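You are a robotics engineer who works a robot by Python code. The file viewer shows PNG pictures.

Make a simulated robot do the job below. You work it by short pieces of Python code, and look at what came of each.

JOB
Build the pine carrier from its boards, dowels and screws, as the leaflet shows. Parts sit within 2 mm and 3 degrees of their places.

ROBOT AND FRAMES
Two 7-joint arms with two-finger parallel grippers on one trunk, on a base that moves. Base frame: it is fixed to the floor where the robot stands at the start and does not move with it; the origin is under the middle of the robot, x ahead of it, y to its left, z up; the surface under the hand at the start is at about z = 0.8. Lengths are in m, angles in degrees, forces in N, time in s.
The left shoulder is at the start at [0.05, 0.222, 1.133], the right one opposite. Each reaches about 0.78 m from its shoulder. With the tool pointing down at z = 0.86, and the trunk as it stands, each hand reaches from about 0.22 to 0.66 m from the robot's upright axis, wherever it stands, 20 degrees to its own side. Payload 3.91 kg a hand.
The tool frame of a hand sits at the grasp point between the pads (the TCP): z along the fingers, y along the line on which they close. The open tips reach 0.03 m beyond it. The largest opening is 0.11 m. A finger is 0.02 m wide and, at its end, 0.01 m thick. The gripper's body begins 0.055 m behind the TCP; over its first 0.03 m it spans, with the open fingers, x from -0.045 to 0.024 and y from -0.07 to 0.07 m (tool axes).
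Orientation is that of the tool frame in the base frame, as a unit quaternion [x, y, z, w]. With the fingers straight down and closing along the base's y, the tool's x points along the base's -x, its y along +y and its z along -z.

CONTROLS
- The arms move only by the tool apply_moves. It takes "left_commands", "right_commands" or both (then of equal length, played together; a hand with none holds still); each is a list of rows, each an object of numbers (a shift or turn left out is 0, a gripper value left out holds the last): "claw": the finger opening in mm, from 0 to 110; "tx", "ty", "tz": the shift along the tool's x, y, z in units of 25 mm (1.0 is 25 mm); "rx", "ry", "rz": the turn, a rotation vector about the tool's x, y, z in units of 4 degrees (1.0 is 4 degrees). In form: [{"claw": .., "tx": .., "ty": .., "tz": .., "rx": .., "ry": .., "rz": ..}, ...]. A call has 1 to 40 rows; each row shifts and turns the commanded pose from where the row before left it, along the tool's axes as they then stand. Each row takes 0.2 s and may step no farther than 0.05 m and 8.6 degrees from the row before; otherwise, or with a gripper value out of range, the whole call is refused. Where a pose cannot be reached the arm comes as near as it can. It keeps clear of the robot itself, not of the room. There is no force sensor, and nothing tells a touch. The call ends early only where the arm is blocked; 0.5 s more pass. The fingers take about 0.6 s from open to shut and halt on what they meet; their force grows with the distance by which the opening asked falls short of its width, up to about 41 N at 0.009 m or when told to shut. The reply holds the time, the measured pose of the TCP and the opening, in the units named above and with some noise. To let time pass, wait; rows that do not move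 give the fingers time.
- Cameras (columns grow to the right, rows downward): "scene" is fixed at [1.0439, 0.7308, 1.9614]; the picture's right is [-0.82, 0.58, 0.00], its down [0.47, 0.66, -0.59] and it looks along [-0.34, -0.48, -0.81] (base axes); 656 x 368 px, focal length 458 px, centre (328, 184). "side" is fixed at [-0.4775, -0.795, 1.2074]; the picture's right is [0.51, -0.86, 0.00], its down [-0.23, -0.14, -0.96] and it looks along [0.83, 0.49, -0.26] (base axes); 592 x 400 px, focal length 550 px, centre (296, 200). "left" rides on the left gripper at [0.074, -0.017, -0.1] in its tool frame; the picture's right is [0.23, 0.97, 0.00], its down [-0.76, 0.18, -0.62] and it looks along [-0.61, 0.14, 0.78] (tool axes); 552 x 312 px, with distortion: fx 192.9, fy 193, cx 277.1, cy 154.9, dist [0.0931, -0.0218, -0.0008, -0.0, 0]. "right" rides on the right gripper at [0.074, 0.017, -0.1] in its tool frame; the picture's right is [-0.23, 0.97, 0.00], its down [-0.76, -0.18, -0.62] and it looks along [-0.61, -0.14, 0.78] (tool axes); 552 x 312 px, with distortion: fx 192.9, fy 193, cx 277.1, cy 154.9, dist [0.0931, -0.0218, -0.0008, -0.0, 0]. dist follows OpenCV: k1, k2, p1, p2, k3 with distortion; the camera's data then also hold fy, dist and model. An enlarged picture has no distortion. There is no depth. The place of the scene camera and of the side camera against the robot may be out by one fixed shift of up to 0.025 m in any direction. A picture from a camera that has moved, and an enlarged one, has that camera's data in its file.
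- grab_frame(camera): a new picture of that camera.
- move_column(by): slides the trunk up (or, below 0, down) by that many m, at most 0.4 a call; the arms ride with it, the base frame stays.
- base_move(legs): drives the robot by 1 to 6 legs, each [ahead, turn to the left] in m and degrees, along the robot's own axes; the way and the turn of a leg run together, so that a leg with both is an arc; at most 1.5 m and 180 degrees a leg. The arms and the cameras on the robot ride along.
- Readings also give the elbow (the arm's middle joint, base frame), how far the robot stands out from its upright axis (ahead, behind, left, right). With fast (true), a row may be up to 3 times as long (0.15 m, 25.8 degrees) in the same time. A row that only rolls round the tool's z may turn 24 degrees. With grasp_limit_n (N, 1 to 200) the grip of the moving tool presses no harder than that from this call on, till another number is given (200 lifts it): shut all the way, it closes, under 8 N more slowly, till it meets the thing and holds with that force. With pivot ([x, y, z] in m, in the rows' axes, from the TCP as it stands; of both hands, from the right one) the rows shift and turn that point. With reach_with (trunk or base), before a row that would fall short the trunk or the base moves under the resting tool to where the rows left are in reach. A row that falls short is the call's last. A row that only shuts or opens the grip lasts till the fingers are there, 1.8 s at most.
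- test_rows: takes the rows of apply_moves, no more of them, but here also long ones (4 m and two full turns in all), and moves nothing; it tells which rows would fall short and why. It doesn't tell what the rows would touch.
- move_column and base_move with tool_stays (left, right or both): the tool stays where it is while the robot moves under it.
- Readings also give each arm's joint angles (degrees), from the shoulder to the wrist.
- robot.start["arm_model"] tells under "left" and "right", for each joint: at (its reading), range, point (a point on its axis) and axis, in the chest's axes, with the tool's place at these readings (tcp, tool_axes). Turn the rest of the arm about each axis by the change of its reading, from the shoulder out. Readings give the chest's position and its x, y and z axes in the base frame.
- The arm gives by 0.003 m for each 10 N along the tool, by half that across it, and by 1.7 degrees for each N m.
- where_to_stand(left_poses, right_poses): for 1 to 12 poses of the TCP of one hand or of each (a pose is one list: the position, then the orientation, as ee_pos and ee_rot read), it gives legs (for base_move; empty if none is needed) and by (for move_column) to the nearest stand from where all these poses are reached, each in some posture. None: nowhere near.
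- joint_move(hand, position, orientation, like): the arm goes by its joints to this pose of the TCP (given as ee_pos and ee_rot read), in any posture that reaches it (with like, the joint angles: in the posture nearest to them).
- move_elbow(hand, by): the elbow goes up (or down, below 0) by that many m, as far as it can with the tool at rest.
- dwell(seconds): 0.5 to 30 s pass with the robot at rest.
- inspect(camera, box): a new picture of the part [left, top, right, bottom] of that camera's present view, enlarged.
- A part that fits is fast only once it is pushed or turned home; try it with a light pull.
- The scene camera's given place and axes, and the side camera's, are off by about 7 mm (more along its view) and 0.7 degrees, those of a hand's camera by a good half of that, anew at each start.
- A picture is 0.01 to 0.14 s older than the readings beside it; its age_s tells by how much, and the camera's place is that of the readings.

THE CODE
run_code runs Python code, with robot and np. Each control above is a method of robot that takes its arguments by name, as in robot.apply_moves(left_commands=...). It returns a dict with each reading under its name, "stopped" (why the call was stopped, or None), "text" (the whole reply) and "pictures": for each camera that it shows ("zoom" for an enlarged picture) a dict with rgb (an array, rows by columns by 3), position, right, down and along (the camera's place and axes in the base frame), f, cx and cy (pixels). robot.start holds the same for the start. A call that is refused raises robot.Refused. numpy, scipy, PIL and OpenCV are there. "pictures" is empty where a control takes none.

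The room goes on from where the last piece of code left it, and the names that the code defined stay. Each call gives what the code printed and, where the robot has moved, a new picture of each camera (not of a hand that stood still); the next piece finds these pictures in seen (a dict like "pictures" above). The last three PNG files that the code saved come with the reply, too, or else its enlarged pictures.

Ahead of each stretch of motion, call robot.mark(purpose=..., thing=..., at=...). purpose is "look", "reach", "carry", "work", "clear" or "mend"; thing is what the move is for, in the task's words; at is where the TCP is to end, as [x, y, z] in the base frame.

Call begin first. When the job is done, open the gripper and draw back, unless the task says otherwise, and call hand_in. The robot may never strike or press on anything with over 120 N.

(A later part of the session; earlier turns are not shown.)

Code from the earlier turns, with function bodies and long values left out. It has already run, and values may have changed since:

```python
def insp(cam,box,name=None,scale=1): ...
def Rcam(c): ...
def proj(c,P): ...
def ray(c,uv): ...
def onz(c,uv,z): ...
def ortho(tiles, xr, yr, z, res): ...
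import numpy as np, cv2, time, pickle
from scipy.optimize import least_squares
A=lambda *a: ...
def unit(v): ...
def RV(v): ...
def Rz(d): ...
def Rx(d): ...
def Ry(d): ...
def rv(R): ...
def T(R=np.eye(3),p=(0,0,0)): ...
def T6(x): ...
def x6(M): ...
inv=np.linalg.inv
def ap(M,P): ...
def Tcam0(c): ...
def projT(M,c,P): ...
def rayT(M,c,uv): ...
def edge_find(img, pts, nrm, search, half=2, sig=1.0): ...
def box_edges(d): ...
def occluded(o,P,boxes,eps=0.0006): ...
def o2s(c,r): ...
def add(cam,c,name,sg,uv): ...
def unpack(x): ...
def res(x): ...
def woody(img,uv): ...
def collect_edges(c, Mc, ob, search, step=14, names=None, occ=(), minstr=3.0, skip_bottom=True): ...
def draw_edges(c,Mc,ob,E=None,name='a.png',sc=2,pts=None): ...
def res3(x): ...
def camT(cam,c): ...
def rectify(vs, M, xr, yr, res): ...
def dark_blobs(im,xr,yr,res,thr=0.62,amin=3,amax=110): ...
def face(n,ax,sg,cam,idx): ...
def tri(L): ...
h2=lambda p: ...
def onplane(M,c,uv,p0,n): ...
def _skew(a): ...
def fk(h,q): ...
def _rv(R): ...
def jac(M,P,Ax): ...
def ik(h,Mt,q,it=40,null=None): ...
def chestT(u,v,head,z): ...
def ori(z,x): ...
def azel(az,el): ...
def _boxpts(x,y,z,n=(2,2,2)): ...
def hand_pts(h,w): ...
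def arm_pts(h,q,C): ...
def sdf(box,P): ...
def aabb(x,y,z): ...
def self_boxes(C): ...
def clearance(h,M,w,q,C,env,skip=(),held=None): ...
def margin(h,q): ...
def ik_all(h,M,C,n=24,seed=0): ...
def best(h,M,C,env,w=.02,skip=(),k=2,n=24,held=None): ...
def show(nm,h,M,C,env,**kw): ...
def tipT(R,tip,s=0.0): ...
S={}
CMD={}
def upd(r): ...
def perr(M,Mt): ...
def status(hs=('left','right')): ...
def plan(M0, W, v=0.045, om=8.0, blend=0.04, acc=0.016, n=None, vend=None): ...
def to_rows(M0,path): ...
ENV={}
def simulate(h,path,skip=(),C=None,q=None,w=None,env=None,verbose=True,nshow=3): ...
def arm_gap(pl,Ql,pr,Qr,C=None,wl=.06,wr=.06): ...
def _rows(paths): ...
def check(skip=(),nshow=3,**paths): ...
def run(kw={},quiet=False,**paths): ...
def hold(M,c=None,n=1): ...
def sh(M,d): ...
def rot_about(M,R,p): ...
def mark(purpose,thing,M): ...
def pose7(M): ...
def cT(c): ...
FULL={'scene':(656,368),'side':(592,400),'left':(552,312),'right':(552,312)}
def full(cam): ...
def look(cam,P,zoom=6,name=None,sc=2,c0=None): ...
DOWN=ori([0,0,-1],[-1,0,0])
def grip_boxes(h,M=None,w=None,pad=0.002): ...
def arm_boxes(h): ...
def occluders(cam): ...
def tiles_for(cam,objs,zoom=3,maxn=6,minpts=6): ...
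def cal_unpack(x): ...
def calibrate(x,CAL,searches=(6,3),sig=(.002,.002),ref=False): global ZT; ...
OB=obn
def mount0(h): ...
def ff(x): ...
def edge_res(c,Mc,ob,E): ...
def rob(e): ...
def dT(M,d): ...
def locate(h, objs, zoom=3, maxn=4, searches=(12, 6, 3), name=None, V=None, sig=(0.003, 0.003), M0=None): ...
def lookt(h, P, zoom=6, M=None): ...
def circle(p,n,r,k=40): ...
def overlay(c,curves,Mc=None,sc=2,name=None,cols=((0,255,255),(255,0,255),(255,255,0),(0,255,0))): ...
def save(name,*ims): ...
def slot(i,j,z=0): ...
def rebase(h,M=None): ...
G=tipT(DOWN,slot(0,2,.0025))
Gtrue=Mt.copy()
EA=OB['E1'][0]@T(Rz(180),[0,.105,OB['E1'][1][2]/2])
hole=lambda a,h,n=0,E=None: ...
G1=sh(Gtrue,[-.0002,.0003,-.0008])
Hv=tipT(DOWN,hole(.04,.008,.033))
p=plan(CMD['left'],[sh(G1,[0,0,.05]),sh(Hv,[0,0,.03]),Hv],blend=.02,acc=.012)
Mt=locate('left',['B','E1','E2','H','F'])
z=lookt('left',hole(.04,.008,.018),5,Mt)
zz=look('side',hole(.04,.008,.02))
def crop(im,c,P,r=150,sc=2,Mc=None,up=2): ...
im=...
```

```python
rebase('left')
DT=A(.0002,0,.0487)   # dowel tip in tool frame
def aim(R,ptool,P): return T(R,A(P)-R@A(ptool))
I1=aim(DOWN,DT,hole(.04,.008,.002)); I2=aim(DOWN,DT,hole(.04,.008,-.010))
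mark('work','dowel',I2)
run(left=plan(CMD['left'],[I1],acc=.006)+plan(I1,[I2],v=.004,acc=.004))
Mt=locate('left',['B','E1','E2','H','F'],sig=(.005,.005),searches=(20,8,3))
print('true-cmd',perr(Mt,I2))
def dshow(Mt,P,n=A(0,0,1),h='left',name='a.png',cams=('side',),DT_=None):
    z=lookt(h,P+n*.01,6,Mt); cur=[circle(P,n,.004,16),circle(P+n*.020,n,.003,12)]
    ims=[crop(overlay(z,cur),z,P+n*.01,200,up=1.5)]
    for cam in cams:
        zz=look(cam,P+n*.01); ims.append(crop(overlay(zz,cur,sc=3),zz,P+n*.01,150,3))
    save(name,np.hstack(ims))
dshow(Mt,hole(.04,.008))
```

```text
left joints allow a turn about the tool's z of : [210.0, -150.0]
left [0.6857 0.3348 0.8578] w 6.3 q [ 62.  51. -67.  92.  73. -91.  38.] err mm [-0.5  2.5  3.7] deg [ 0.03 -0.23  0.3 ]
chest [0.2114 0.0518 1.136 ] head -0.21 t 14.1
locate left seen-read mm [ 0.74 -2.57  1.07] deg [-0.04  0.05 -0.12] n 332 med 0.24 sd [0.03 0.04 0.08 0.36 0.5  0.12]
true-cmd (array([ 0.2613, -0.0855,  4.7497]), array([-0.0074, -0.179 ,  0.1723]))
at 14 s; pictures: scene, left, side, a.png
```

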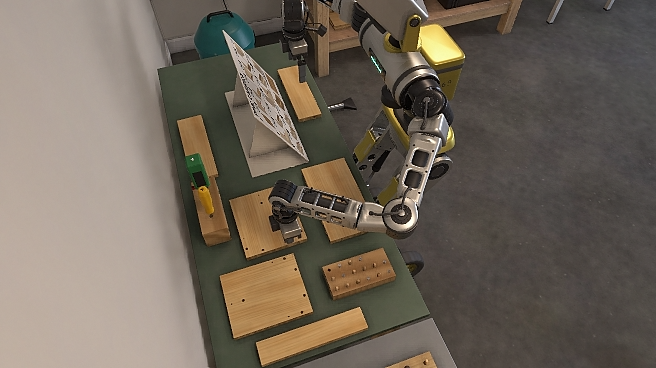

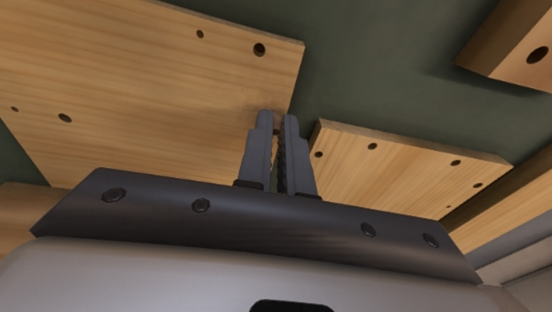

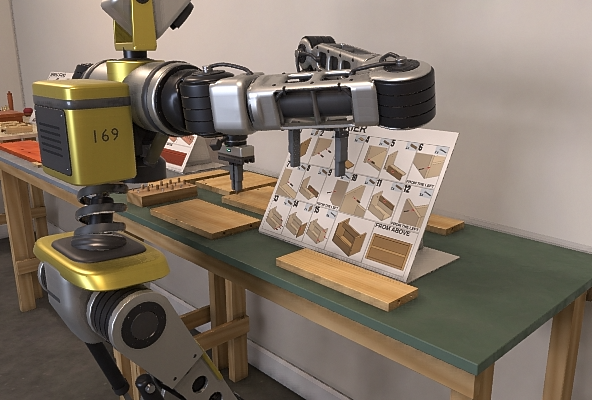

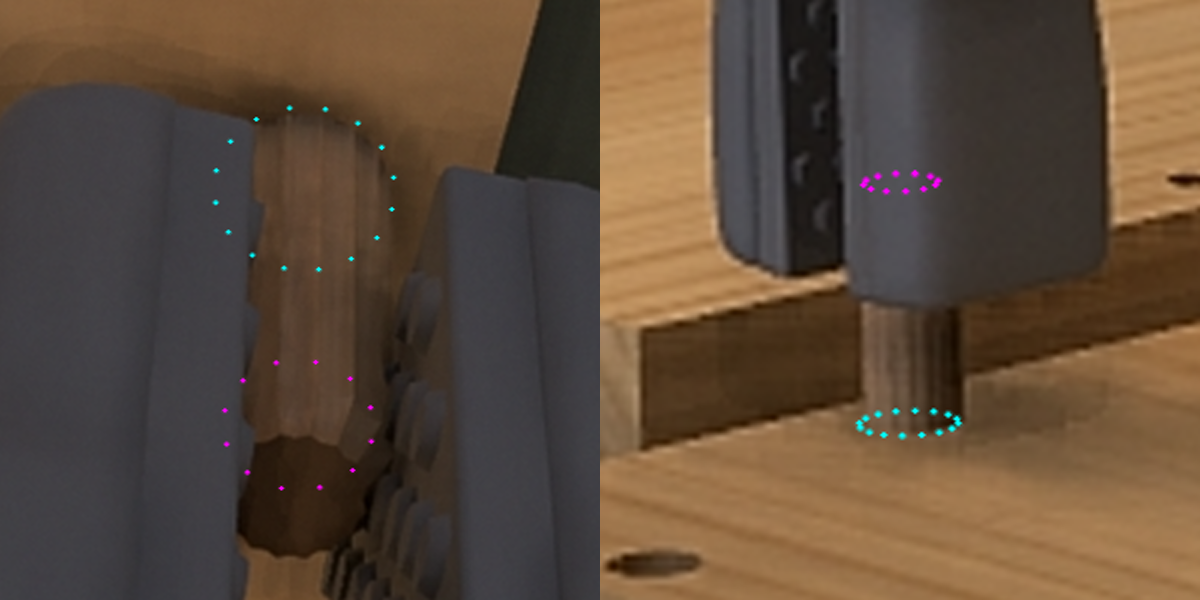

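```python
I3=sh(I2,[0,0,-.008])
run(left=plan(CMD['left'],[I3],v=.004,acc=.004))
Mt=locate('left',['B','E2','H','F'],sig=(.005,.005),searches=(20,8,3))
print('true-cmd',perr(Mt,I3),'depth',(inv(EA)@np.r_[ap(Mt,DT),1])[:3]*1e3)
dshow(Mt,hole(.04,.008))
```

```text
left joints allow a turn about the tool's z of : [210.0, -140.0]
left [0.6866 0.3341 0.8549] w 6.3 q [ 61.  51. -67.  92.  72. -90.  37.] err mm [0.3 1.8 8.8] deg [ 0.16 -0.32  0.3 ]
chest [0.2116 0.0518 1.1363] head -0.21 t 14.9
locate left seen-read mm [-0.05 -1.12  0.02] deg [-0.13 -0.14 -0.11] n 202 med 0.21 sd [0.09 0.15 0.12 0.51 1.18 0.43]
true-cmd (array([0.2927, 0.6584, 8.7983]), array([ 0.0322, -0.462 ,  0.1838])) depth [39.2999  7.3293 -9.2018]
at 15 s; pictures: scene, left, side, a.png
```

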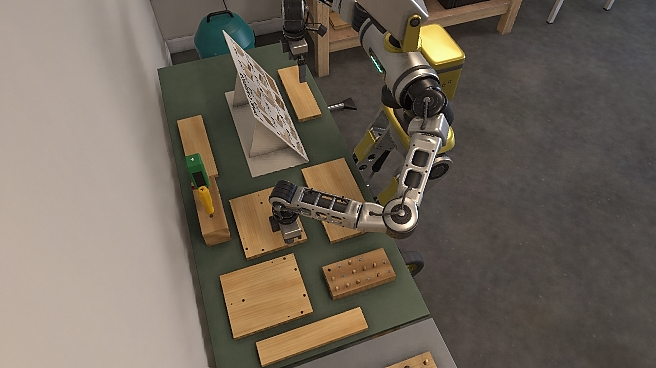

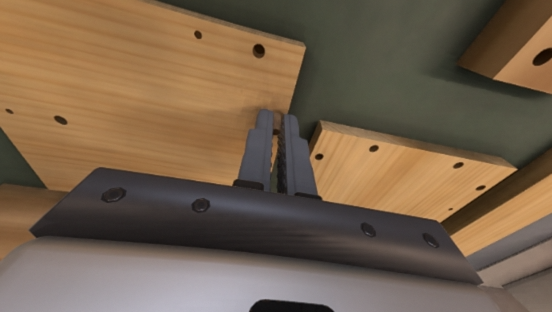

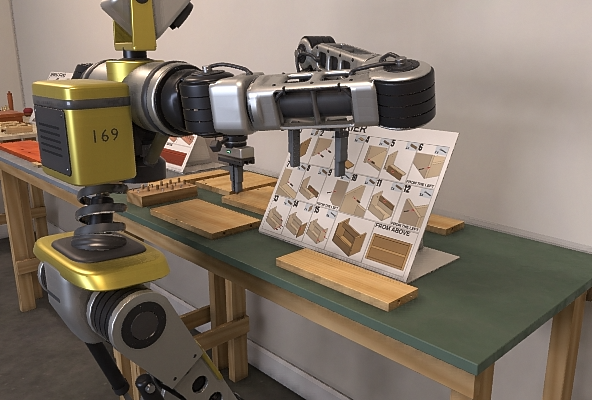

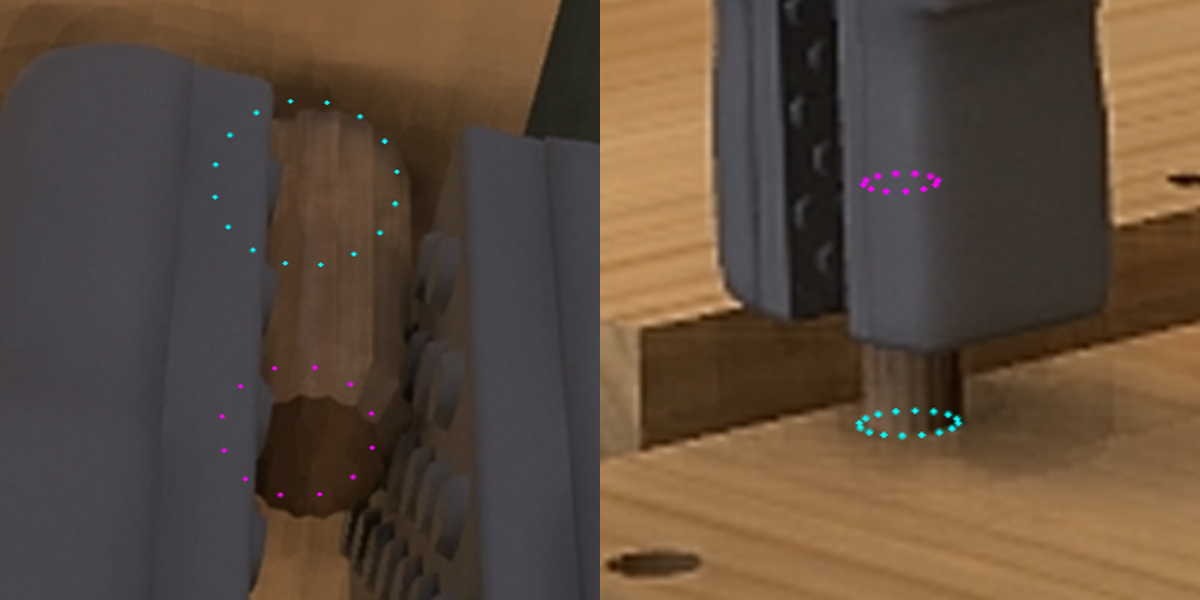

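```python
I4=sh(I3,[0,0,-.006])
run(left=plan(CMD['left'],[I4],v=.003,acc=.003))
Mt=locate('left',['B','E1','E2','H','F'],sig=(.005,.005),searches=(20,8,3))
print('true-cmd',perr(Mt,I4),'depth',(inv(EA)@np.r_[ap(Mt,DT),1])[:3]*1e3)
dshow(Mt,hole(.04,.008))
```

```text
left joints allow a turn about the tool's z of : [210.0, -140.0]
left [0.6865 0.3351 0.8503] w 6.3 q [ 61.  51. -67.  91.  72. -90.  37.] err mm [ 0.3  2.8 10.2] deg [-0.21 -0.15 -0.06]
chest [0.2116 0.0518 1.1362] head -0.22 t 16.0
locate left seen-read mm [ 0.41 -2.85  0.37] deg [ 0.14 -0.07 -0.16] n 328 med 0.31 sd [0.03 0.04 0.08 0.39 0.54 0.13]
true-cmd (array([ 0.6821, -0.049 , 10.554 ]), array([-0.0755, -0.2163, -0.225 ])) depth [ 39.1368   8.1316 -13.4463]
at 16 s; pictures: scene, left, side, a.png
```

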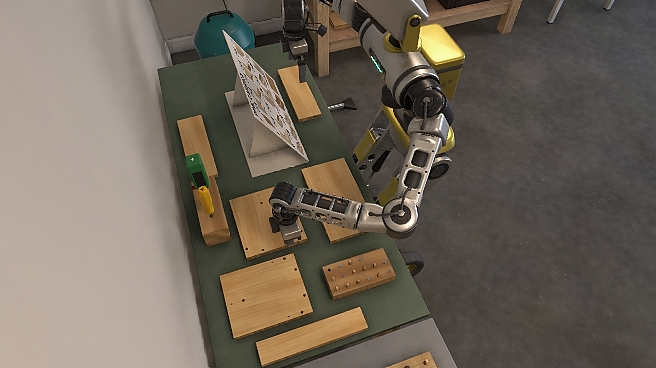

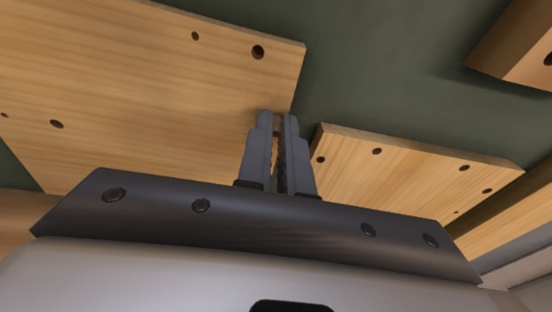

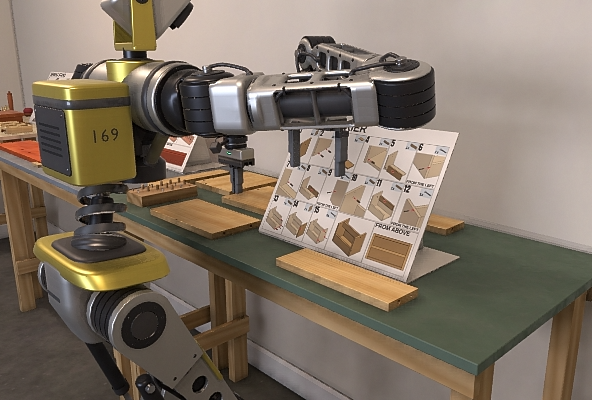

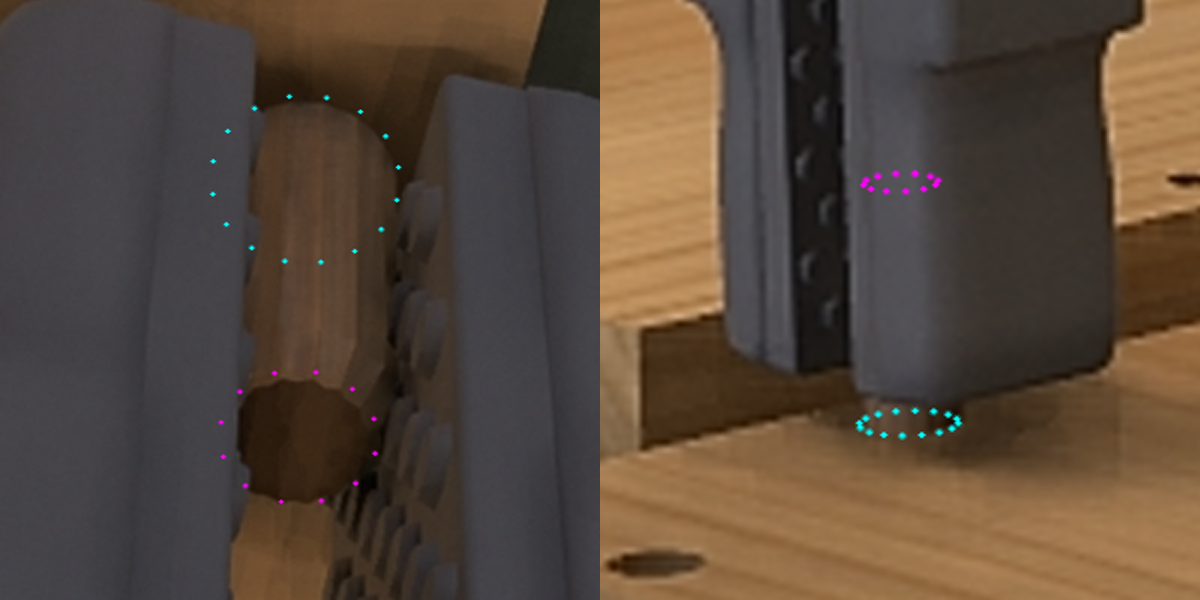

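```python
U=sh(I4,[0,0,.0105+.003])
mark('work','dowel',U)
run(left=plan(CMD['left'],[U],v=.006,acc=.006))
Mt=locate('left',['B','E2','H','F'],sig=(.005,.005),searches=(20,8,3))
print('true-cmd',perr(Mt,U),'depth',(inv(EA)@np.r_[ap(Mt,DT),1])[:3]*1e3)
dshow(Mt,hole(.04,.008))
zz=look('side',hole(.04,.03,0)); draw_edges(zz,cT(zz),OB,None,'b.png')
z=lookt('left',hole(-.04,.008),6,Mt); z2=lookt('left',hole(.082,.028),6,Mt)
save('c.png',np.hstack([crop(overlay(zq,[circle(P,[0,0,1],.004,16),circle(P-[0,0,.010],[0,0,1],.004,24),circle(P-[0,0,.012],[0,0,1],.004,24)],sc=3),zq,P,130,3) for zq,P in ((z2,hole(.082,.028)),)]))
```

```text
left joints allow a turn about the tool's z of : [210.0, -150.0]
left [0.6862 0.335  0.8527] w 6.3 q [ 61.  51. -67.  91.  73. -91.  37.] err mm [-0.   2.7 -0.9] deg [ 0.07  0.36 -0.17]
chest [0.2131 0.0528 1.136 ] head -0.22 t 17.0
locate left seen-read mm [ 0.91 -1.81 -0.3 ] deg [-0.1  -0.19 -0.16] n 256 med 0.20 sd [0.07 0.11 0.08 0.42 0.94 0.39]
true-cmd (array([ 0.8868,  0.9006, -1.2231]), array([-0.0348,  0.1704, -0.339 ])) depth [ 39.2393   7.1438 -11.7223]
at 17 s; pictures: scene, side, a.png, b.png, c.png
```

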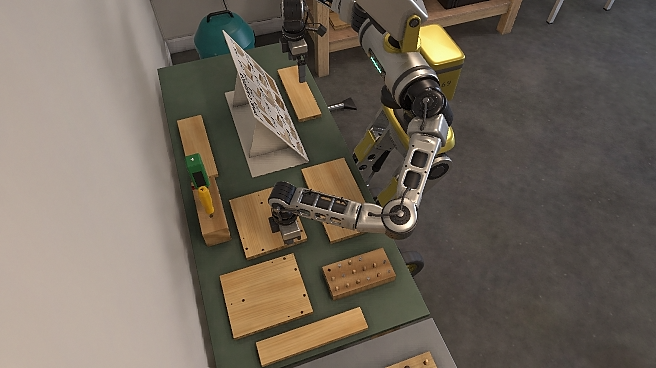

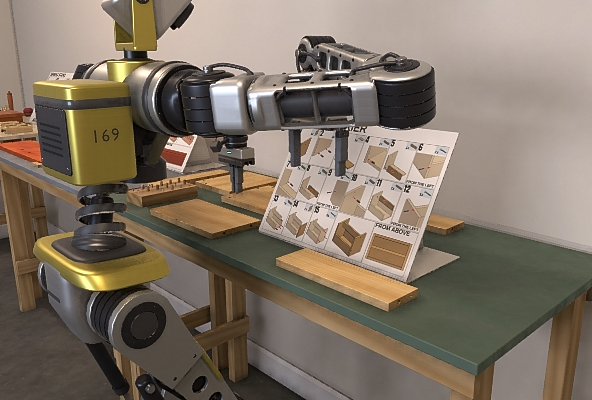

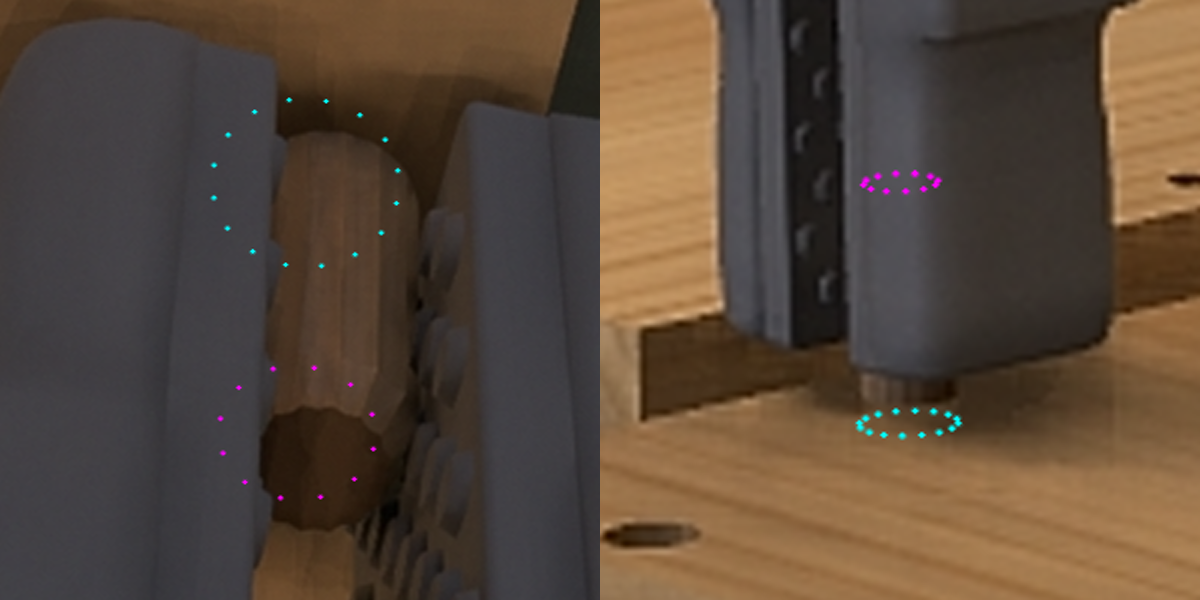

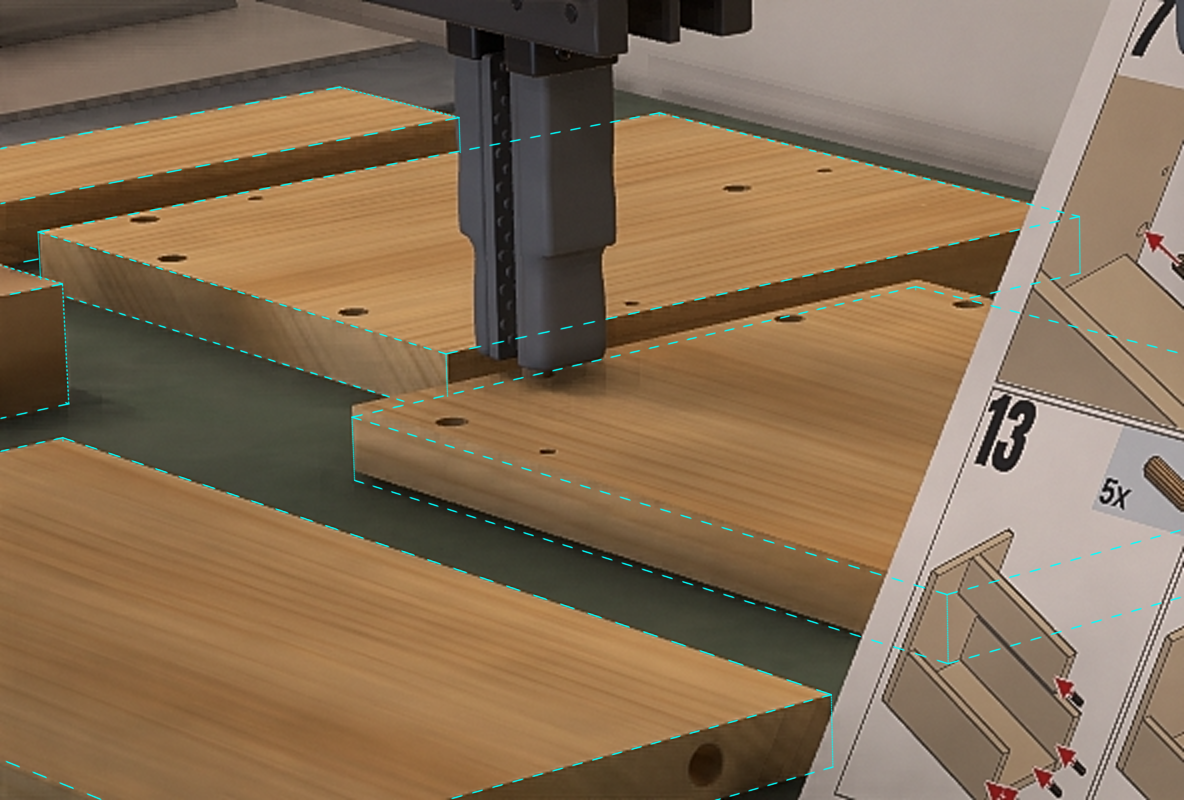

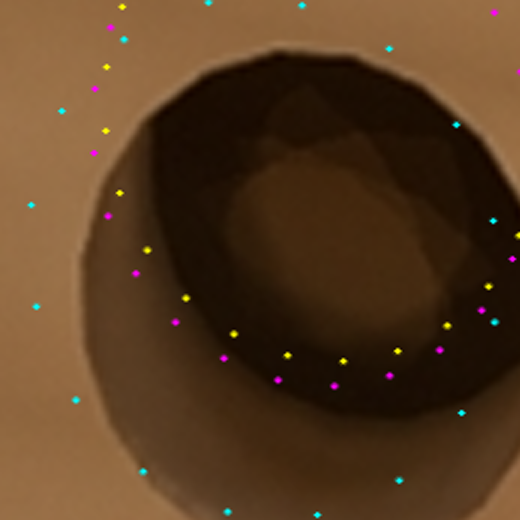

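```python
def dowel_h(h,Mt,P,n=A(0,0,1),name=None):
    z=lookt(h,P+n*.01,6,Mt); return z
D0=sh(U,[0,0,-.003]); D1=tipT(DOWN,hole(.04,.008,.024))
mark('work','dowel',tipT(DOWN,hole(.04,.008,.019)))
p=hold(D0)+hold(D0,14)+plan(D0,[D1],acc=.01)+hold(D1,0)
D2=tipT(DOWN,hole(.04,.008,.020-.009))
p+=plan(D1,[D2],v=.005,acc=.005)
run(left=p)
Mt=locate('left',['B','E2','H','F'],sig=(.005,.005),searches=(20,8,3))
print('true-cmd',perr(Mt,D2),'tip',(inv(EA)@np.r_[ap(Mt,[0,0,.03]),1])[:3]*1e3)
dshow(Mt,hole(.04,.008))
D3=sh(D2,[0,0,-.009]); run(left=plan(D2,[D3],v=.004,acc=.004))
Mt=locate('left',['B','E2','H','F'],sig=(.005,.005),searches=(20,8,3))
print('true-cmd',perr(Mt,D3),'tip',(inv(EA)@np.r_[ap(Mt,[0,0,.03]),1])[:3]*1e3)
dshow(Mt,hole(.04,.008),name='b.png')
```

```text
left joints allow a turn about the tool's z of : [210.0, -150.0]
left [0.6862 0.336  0.8661] w 0.2 q [ 62.  51. -66.  92.  73. -92.  37.] err mm [0.2 3.7 9.7] deg [ 0.13 -0.1   0.18]
chest [0.2117 0.0512 1.1375] head -0.21 t 19.5
locate left seen-read mm [-0.41 -2.99 -0.42] deg [-0.05 -0.14 -0.15] n 265 med 0.18 sd [0.08 0.09 0.09 0.39 0.77 0.4 ]
true-cmd (array([-0.1921,  0.6754,  9.2599]), array([ 0.077 , -0.2405,  0.0285])) tip [40.0506  7.283  20.2602]
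left joints allow a turn about the tool's z of : [210.0, -140.0]
left [0.6859 0.3354 0.8647] w 0.2 q [ 63.  52. -68.  92.  74. -91.  37.] err mm [-0.1  3.  17.3] deg [ 0.03 -0.23  0.18]
chest [0.2096 0.0508 1.1349] head -0.21 t 20.2
locate left seen-read mm [-0.17 -2.36  0.03] deg [-0.02 -0.18 -0.17] n 279 med 0.16 sd [0.07 0.09 0.09 0.35 0.72 0.4 ]
true-cmd (array([-0.2946,  0.6869, 17.3113]), array([ 0.0079, -0.4075,  0.0085])) tip [40.0661  7.3073 19.3121]
at 20 s; pictures: scene, left, side, a.png, b.png
```

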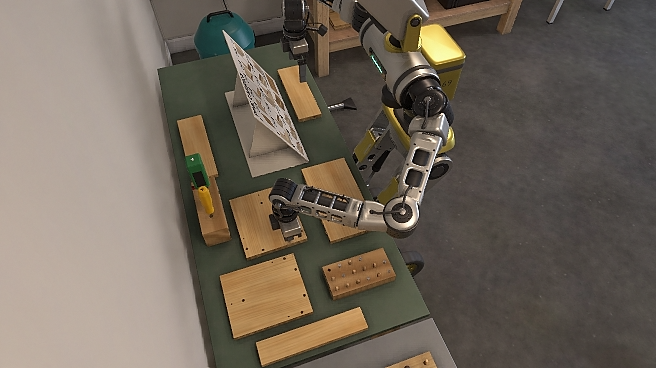

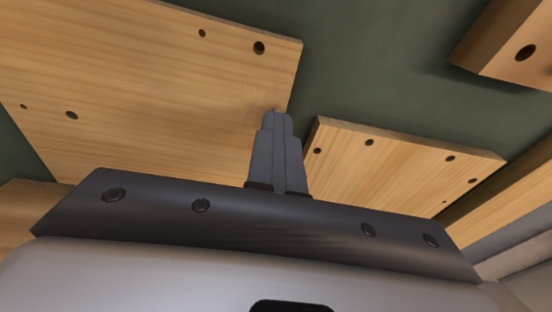

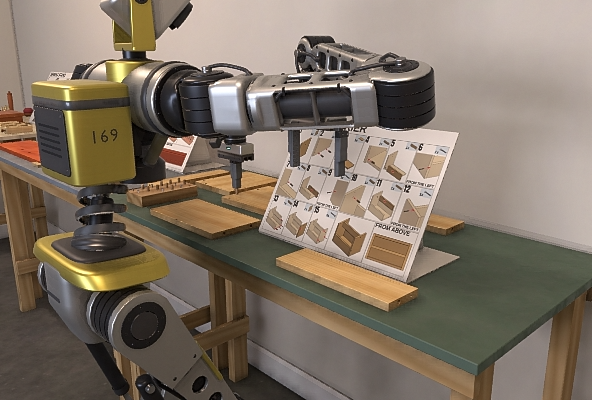

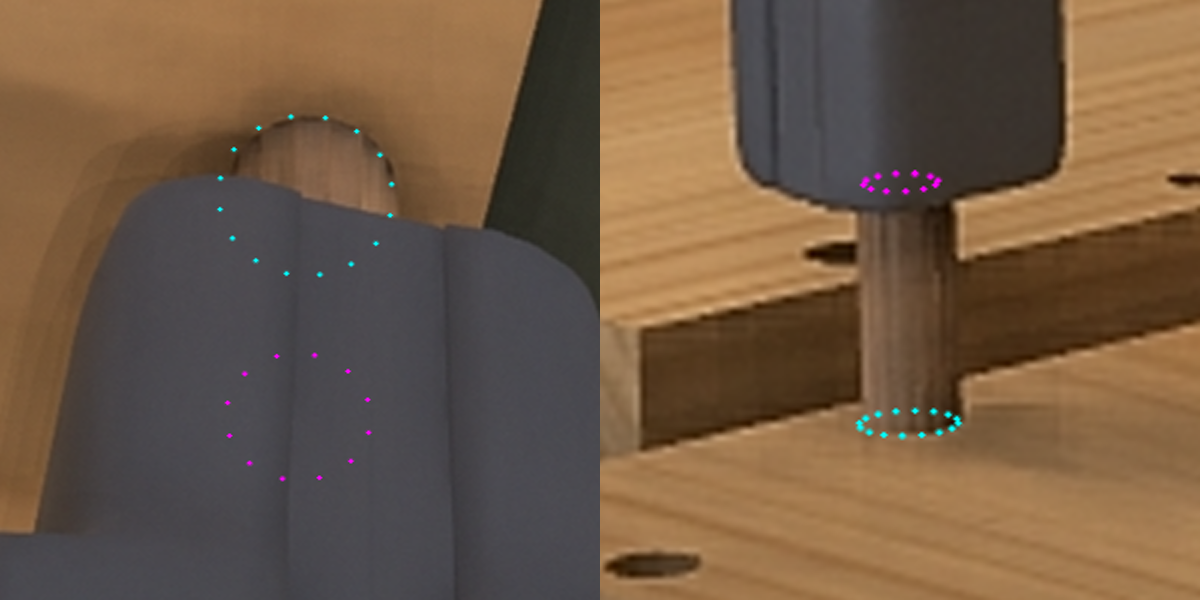

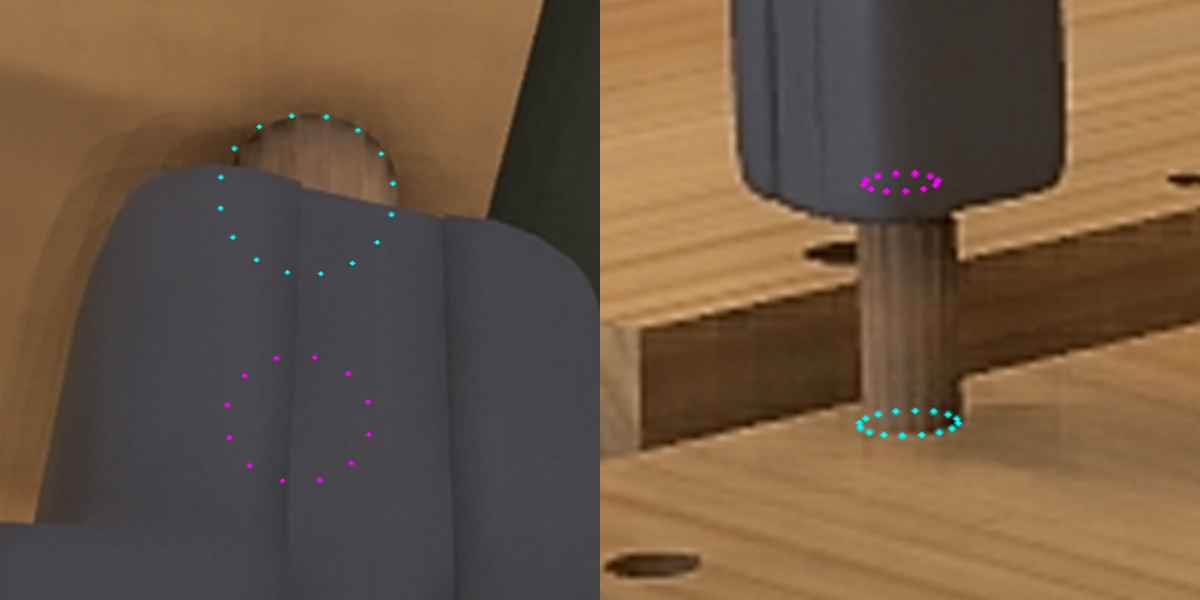

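```python
G=tipT(DOWN,slot(2,2,.0025))
mark('reach','dowel',G)
p=plan(CMD['left'],[sh(D3,[0,0,.05]),(sh(G,[0,0,.035]),20),G],blend=.018,acc=.012)
check(left=p,skip=(('tip','pins'),('finger','pins')))
run(left=p)
Mt=locate('left',['B','E1','E2','H','F'])
print('true-cmd',perr(Mt,G))
P=hole(.04,.008); ims=[]
for cam in ('side','scene'):
    zz=look(cam,P+[0,0,.01]); ims.append(crop(overlay(zz,[circle(P,[0,0,1],.004,12),circle(P+[0,0,.020],[0,0,1],.003,12),circle(P+[0,0,.018],[0,0,1],.003,12)],sc=4),zz,P+[0,0,.01],150,4))
save('a.png',np.hstack(ims))
```

```text
left 9 rows; ik err 0.0 mm; limit margin (20, 6, 2); q end [ 52.  87. -67. 113.  82. -77.  27.] clear [(2, 'tip', 'block', 8), (13, 'tip', 'E1', 0), (28, 'tip', 'bench', 0)]
arm gap (0.398, 'body', 'body', 1)
test_rows: every row is in reach 
left joints allow a turn about the tool's z of : [190.0, -140.0]
left [0.5518 0.4631 0.8645] w 20.0 q [ 50.  88. -66. 113.  82. -77.  27.] err mm [-0.1  1.2  1.5] deg [ 0.18  0.37 -0.06]
chest [0.2136 0.0507 1.1354] head -0.22 t 22.4
locate left seen-read mm [ 1.01 -1.81 -0.08] deg [-0.16 -0.01  0.06] n 253 med 0.07 sd [0.08 0.05 0.03 0.46 0.95 0.3 ]
true-cmd (array([ 0.8923, -0.5898,  1.4055]), array([ 0.0173,  0.3663, -0.0012]))
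at 22 s; pictures: scene, left, side, a.png
```

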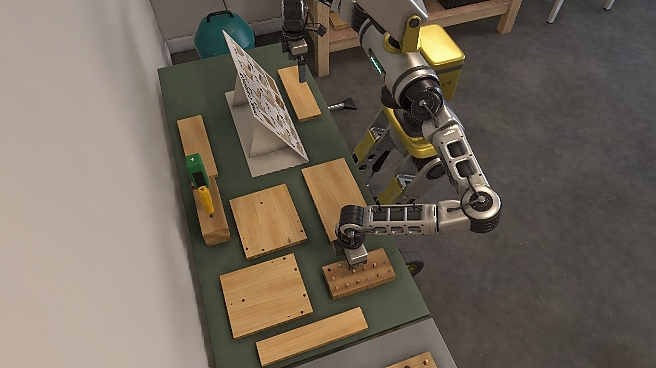

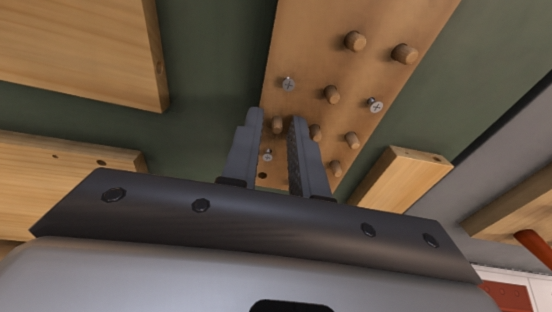

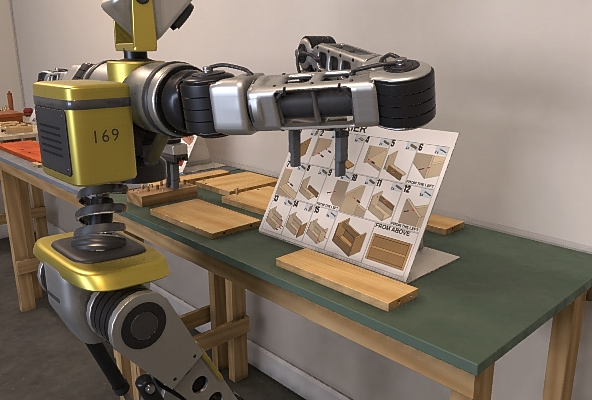

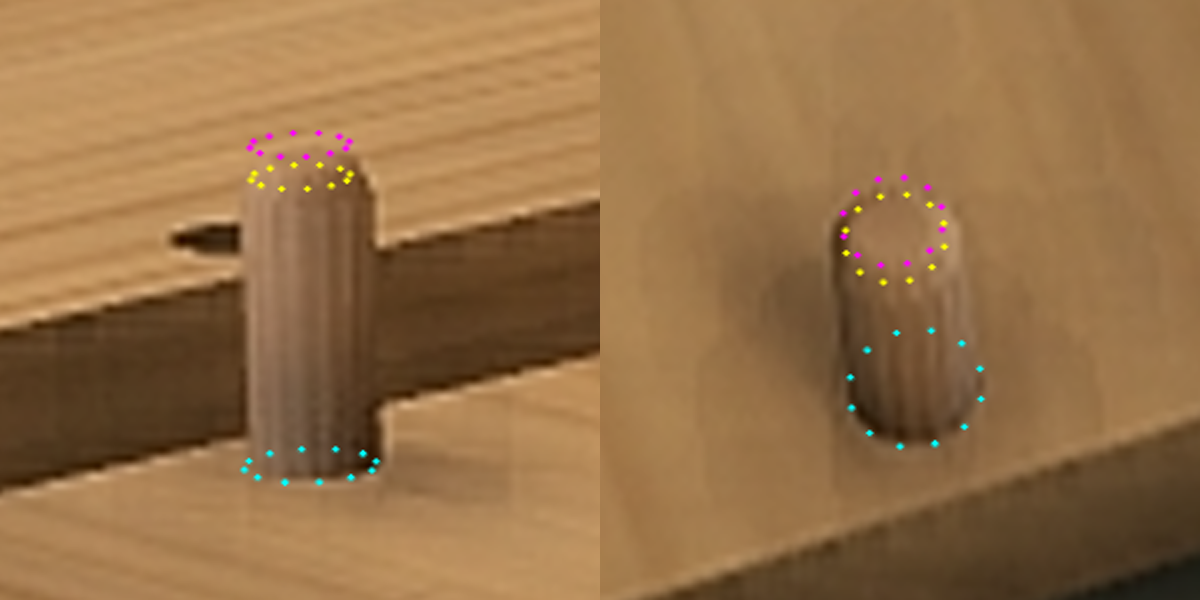

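```python
rebase('left')
mark('reach','dowel',G)
Hv=aim(DOWN,DT,hole(-.04,.008,.008))
p=hold(G)+hold(G,0)
run(left=p,quiet=True)
mark('carry','dowel',Hv)
p=plan(G,[sh(G,[0,0,.055]),sh(Hv,[0,0,.04]),Hv],blend=.02,acc=.012)
check(left=p,skip=(('tip','pins'),('finger','pins')))
run(left=p)
Mt=locate('left',['B','E1','E2','H','F'])
print('true-cmd',perr(Mt,Hv))
def dshow2(Mt,P,tip,ax,n=A(0,0,1),h='left',name='a.png',cams=('side',)):
    # hole at P (normal n); held dowel: tip and axis (pointing to the tip) in the tool frame
    tip=A(tip); ax=A(ax)
    cur=[circle(P,n,.004,16),ap(Mt,np.vstack([circle(tip-ax*.0015,ax,.004,14),circle(tip-ax*.03,ax,.0029,12)]))]; ctr=ap(Mt,tip-ax*.008)
    z=lookt(h,ctr,6,Mt); ims=[crop(overlay(z,cur),z,ctr,300,up=1)]
    for cam in cams:
        zz=look(cam,ctr); ims.append(crop(overlay(zz,cur,sc=3),zz,ctr,150,3))
    save(name,np.hstack(ims))
dshow2(Mt,hole(-.04,.008),DT,[0,0,1])
```

```text
left joints allow a turn about the tool's z of : [190.0, -140.0]
left 11 rows; ik err 0.0 mm; limit margin (16, 6, 6); q end [ 68.  37. -64.  67.  69. -94.  25.] clear [(13, 'tip', 'block', 0), (27, 'tip', 'E1', 10), (36, 'tip', 'E2', 10)]
arm gap (0.392, 'upper', 'body', 10)
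test_rows: every row is in reach 
left joints allow a turn about the tool's z of : [200.0, -150.0]
left [0.7636 0.3369 0.8713] w 6.3 q [ 69.  38. -66.  68.  71. -93.  26.] err mm [-2.6  2.8 -0.8] deg [-0.1  -0.13  0.07]
chest [0.2138 0.0523 1.1328] head -0.22 t 25.9
locate left seen-read mm [ 0.99 -2.71 -0.71] deg [ 0.03 -0.06 -0.05] n 309 med 0.06 sd [0.05 0.02 0.03 0.1  0.67 0.16]
true-cmd (array([-1.5925,  0.1253, -1.531 ]), array([-0.0717, -0.1843,  0.0142]))
at 26 s; pictures: scene, left, side, a.png
```

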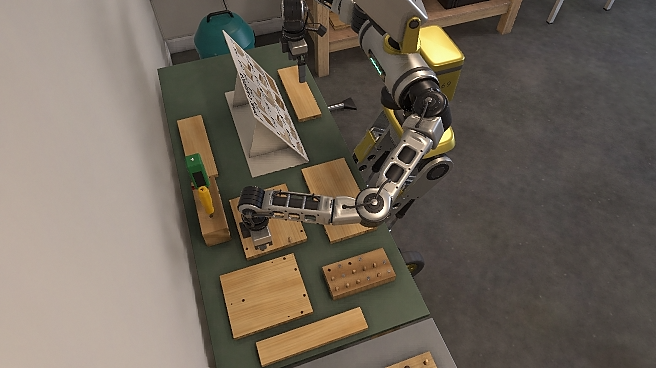

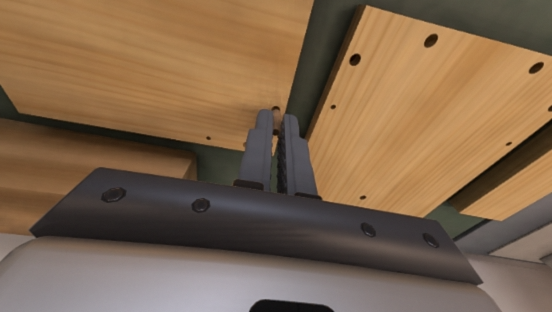

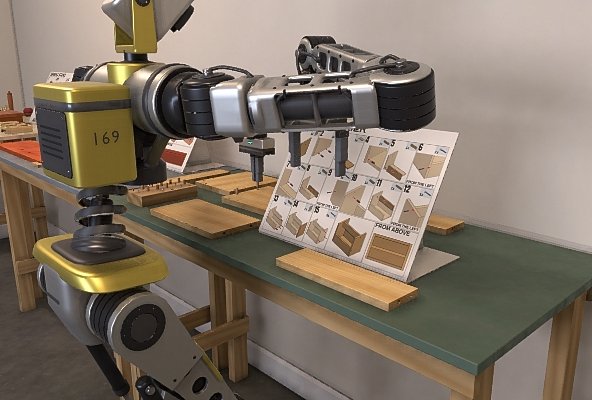

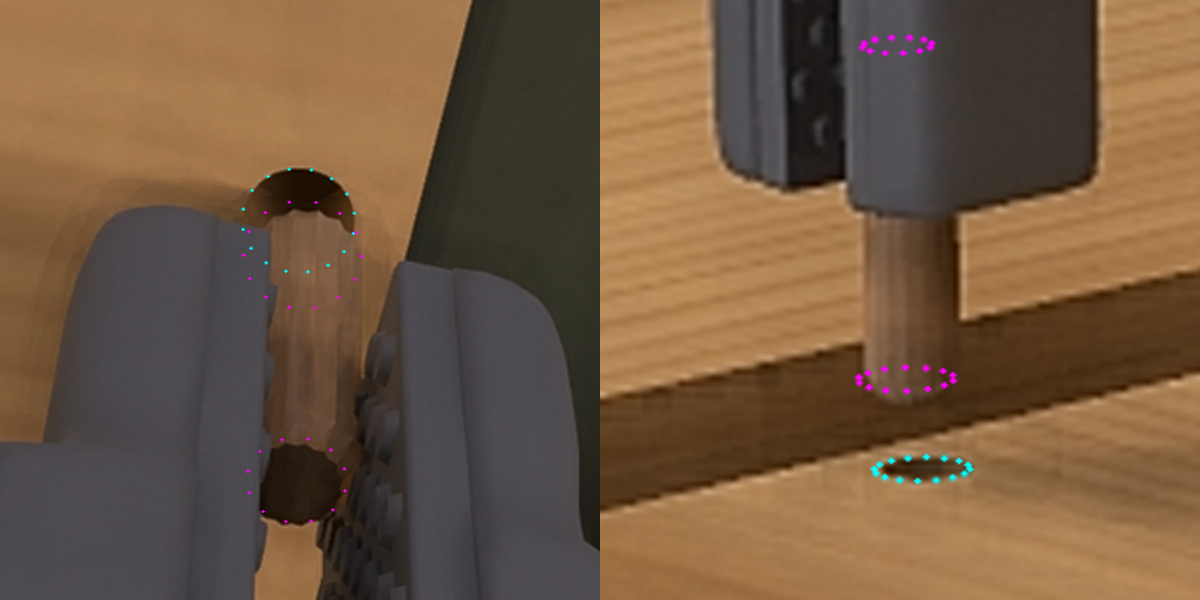

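```python
rebase('left'); DT=A(-.0001,0,.0485); P=hole(-.04,.008); up=A(0,0,1)
I1=aim(DOWN,DT,P+up*.002); I2=aim(DOWN,DT,P-up*.015); I3=aim(DOWN,DT,P-up*.008)
mark('work','dowel',I3)
run(left=plan(CMD['left'],[I1],acc=.004)+plan(I1,[I2],v=.005,acc=.005))
Mt=locate('left',['B','E1','E2','H','F'],sig=(.005,.005),searches=(20,8,3)); dep=-ap(inv(EA),ap(Mt,DT))[2]; print('depth',dep)
assert dep>.004
I3=aim(DOWN,DT,P-up*dep); D1=tipT(DOWN,P+up*(.03-dep+.003)); D2=tipT(DOWN,P+up*(.019-.016))
run(left=hold(I3)+hold(I3,14)+plan(I3,[D1],acc=.01)+hold(D1,0)+plan(D1,[D2],v=.005,acc=.005))
Mt=locate('left',['B','E1','E2','H','F'],sig=(.005,.005),searches=(20,8,3))
print('true-cmd',perr(Mt,D2),'tip',ap(inv(EA),ap(Mt,[0,0,.03]))*1e3)
dshow(Mt,P)
```

```text
left joints allow a turn about the tool's z of : [190.0, -150.0]
left [0.7654 0.3364 0.8564] w 6.3 q [ 68.  38. -68.  66.  71. -90.  25.] err mm [-0.5  2.3  7.5] deg [-0.08 -0.24  0.07]
chest [0.2128 0.0519 1.1336] head -0.21 t 27.4
locate left seen-read mm [ 0.88 -2.07  0.1 ] deg [ 0.05  0.01 -0.09] n 273 med 0.10 sd [0.06 0.04 0.06 0.19 0.99 0.3 ]
depth 0.007420144911122861
left joints allow a turn about the tool's z of : [190.0, -150.0]
left [0.7659 0.3371 0.8652] w 0.1 q [ 69.  38. -67.  66.  71. -91.  25.] err mm [-0.1  3.1 16.8] deg [ 0.06 -0.45  0.18]
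chest [0.2097 0.0504 1.1353] head -0.21 t 30.2
locate left seen-read mm [ 0.45 -2.86 -0.36] deg [-0.1  -0.05 -0.07] n 128 med 0.05 sd [0.13 0.04 0.06 0.19 1.24 0.64]
true-cmd (array([ 0.3951,  0.2157, 16.4212]), array([-0.0351, -0.5031,  0.1164])) tip [-40.6627   7.8168  19.4224]
at 30 s; pictures: scene, left, side, a.png
```

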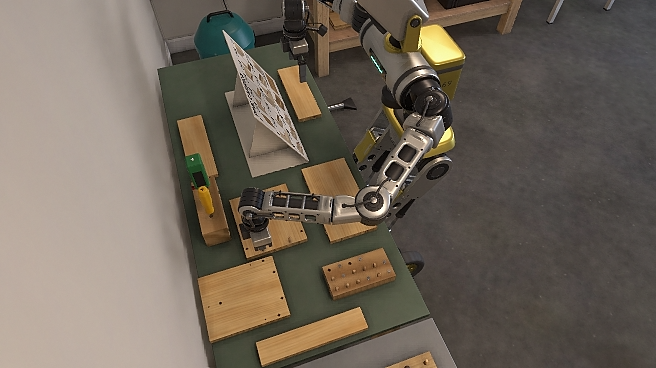

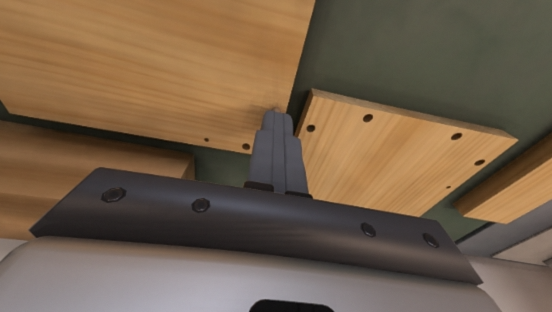

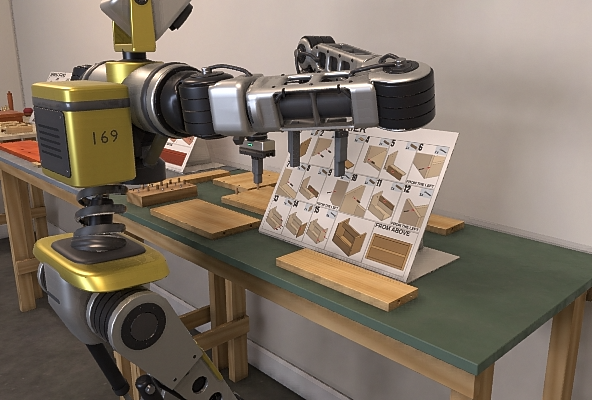

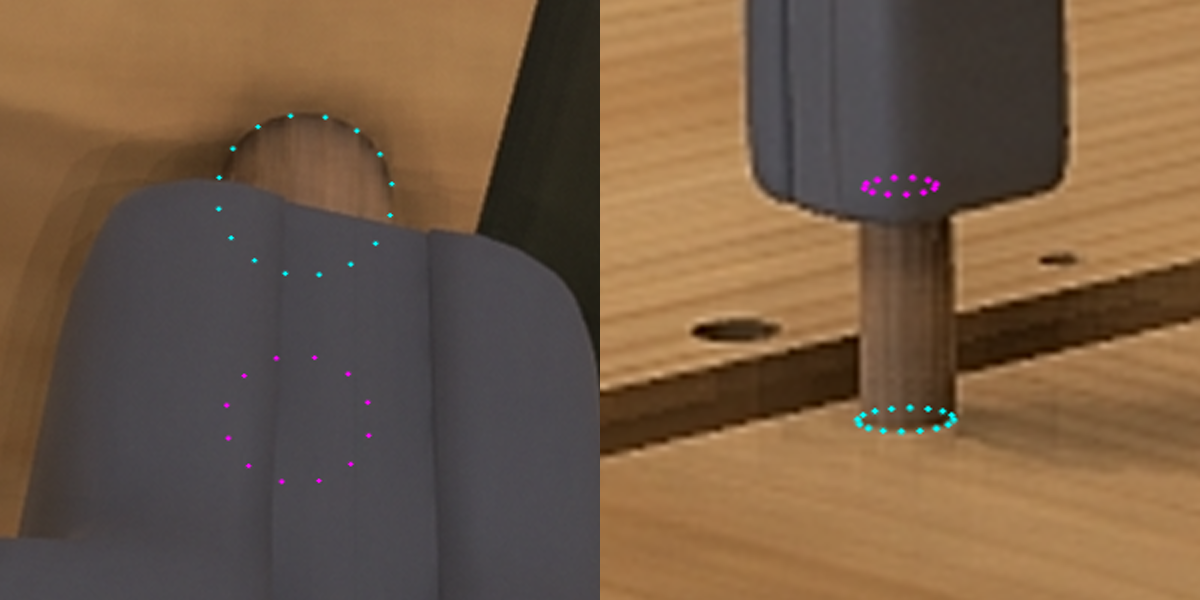

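```python
lib8=r'''
def fit(groups,V,searches=(8,4,2.5),planar=True,sig=(.01,.05),name=None,step=10,verbose=True,minstr=3.0):
    # groups: list of lists of board names that move together. V: views (fixed cameras, or with 'M')
    x=np.zeros(6*len(groups)); names=[n for g in groups for n in g]; ctr=[np.mean([OB[n][0][:3,3] for n in g],0) for g in groups]
    pr=np.tile(np.r_[sig[0],sig[0],1e-5 if planar else sig[0],[1e-5 if planar else sig[1]]*2,sig[1]],len(groups))
    def Ds(x): return [T(p=x[6*i:6*i+3])@T(RV(x[6*i+3:6*i+6]),ctr[i]-RV(x[6*i+3:6*i+6])@ctr[i]) for i in range(len(groups))]
    def obs(x):
        o=dict(OB)
        for D,g in zip(Ds(x),groups):
            for n in g: o[n]=(D@OB[n][0],OB[n][1])
        return o
    Mv=[c['M'] if 'M' in c else cT(c) for c in V]
    for search in searches:
        o=obs(x)
        for c,M in zip(V,Mv): c['E']=collect_edges(c,M,o,search,names=names,occ=c.get('occ',[]),skip_bottom=False,step=step,minstr=minstr)
        def f(x): o=obs(x); return np.concatenate([x/pr]+[rob(edge_res(c,M,o,c['E'])/(0.15*search)) for c,M in zip(V,Mv)])
        s=least_squares(f,x,x_scale=np.minimum(pr,.001)); x=s.x
    o=obs(x); e=np.concatenate([edge_res(c,M,o,c['E']) for c,M in zip(V,Mv)]); sd=np.sqrt(np.diag(inv(s.jac.T@s.jac))); D=Ds(x)
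    if verbose:
        for i,g in enumerate(groups): print('fit',g,'moved mm',(x[6*i:6*i+3]*1e3).round(2),'deg',np.degrees(x[6*i+3:6*i+6]).round(2),'n',sum(len(q[2]) for c in V for q in c['E'] if q[0] in g),'sd',(sd[6*i:6*i+6]*1e3).round(1))
        print('   med px %.2f, share within 1 px %.2f'%(np.median(np.abs(e)),np.mean(np.abs(e)<1)))
    OB.update(o); ENV.update({k:v for k,v in o.items() if k in ENV})
    if name: save(name,*[draw_edges(c,M,OB,c['E'],None,2 if len(V)==1 else 1.3) for c,M in list(zip(V,Mv))[:3]])
    return D
def fview(cam,objs,zoom=None):
    P=np.vstack([ap(OB[n][0],_boxpts((-.5,.5),(-.5,.5),(-.5,.5))*OB[n][1]) for n in objs]); c0=full(cam); uv=projT(cT(c0),c0,P); W_,H_=FULL[cam]
    lo,hi=uv.min(0)-8,uv.max(0)+8; z=zoom or min(6,W_/(hi-lo)[0],H_/(hi-lo)[1]); w,h=W_/z,H_/z; m=(lo+hi)/2
    x=np.clip(m[0]-w/2,0,W_-w); y=np.clip(m[1]-h/2,0,H_-h)
    c=dict(insp(cam,[x,y,x+w,y+h])); c['cam']=cam; c['t']=S['clock']; c['occ']=occluders(cam); return c
def setob(n,M): OB[n]=(M,OB[n][1]); ENV.update({n:OB[n]} if n in ENV else {})
def yaw(M): return np.degrees(np.arctan2(M[1,0],M[0,0]))
def topview(name='a.png',z=.8156,ur=(.3,1.0),vr=(-.45,.7),res=.001,zoom=2.2):
    c=look('scene',[np.mean(ur),np.mean(vr),.8],zoom)
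    im=rectify([(cT(c),c)],T(Rz(-90),[0,0,z]),(-vr[1],-vr[0]),ur,res)
    for u in np.arange(np.ceil(ur[0]*20)/20,ur[1],0.05):
        r_=int(round((ur[1]-u)/res)); cv2.line(im,(0,r_),(15,r_),(255,255,0)); cv2.putText(im,'%.2f'%u,(16,r_+4),0,0.45,(255,255,0))
    for v in np.arange(np.ceil(vr[0]*10)/10,vr[1],0.1):
        c_=int(round((vr[1]-v)/res)); cv2.line(im,(c_,0),(c_,15),(255,255,0)); cv2.putText(im,'%.1f'%v,(c_-14,30),0,0.45,(255,255,0))
    save(name,im)
'''
open('/workdir/lib8.py','w').write(lib8); exec(lib8)
topview('a.png',zoom=1.6,vr=(-.1,.7))
```

```text
at 30 s; pictures: a.png
```

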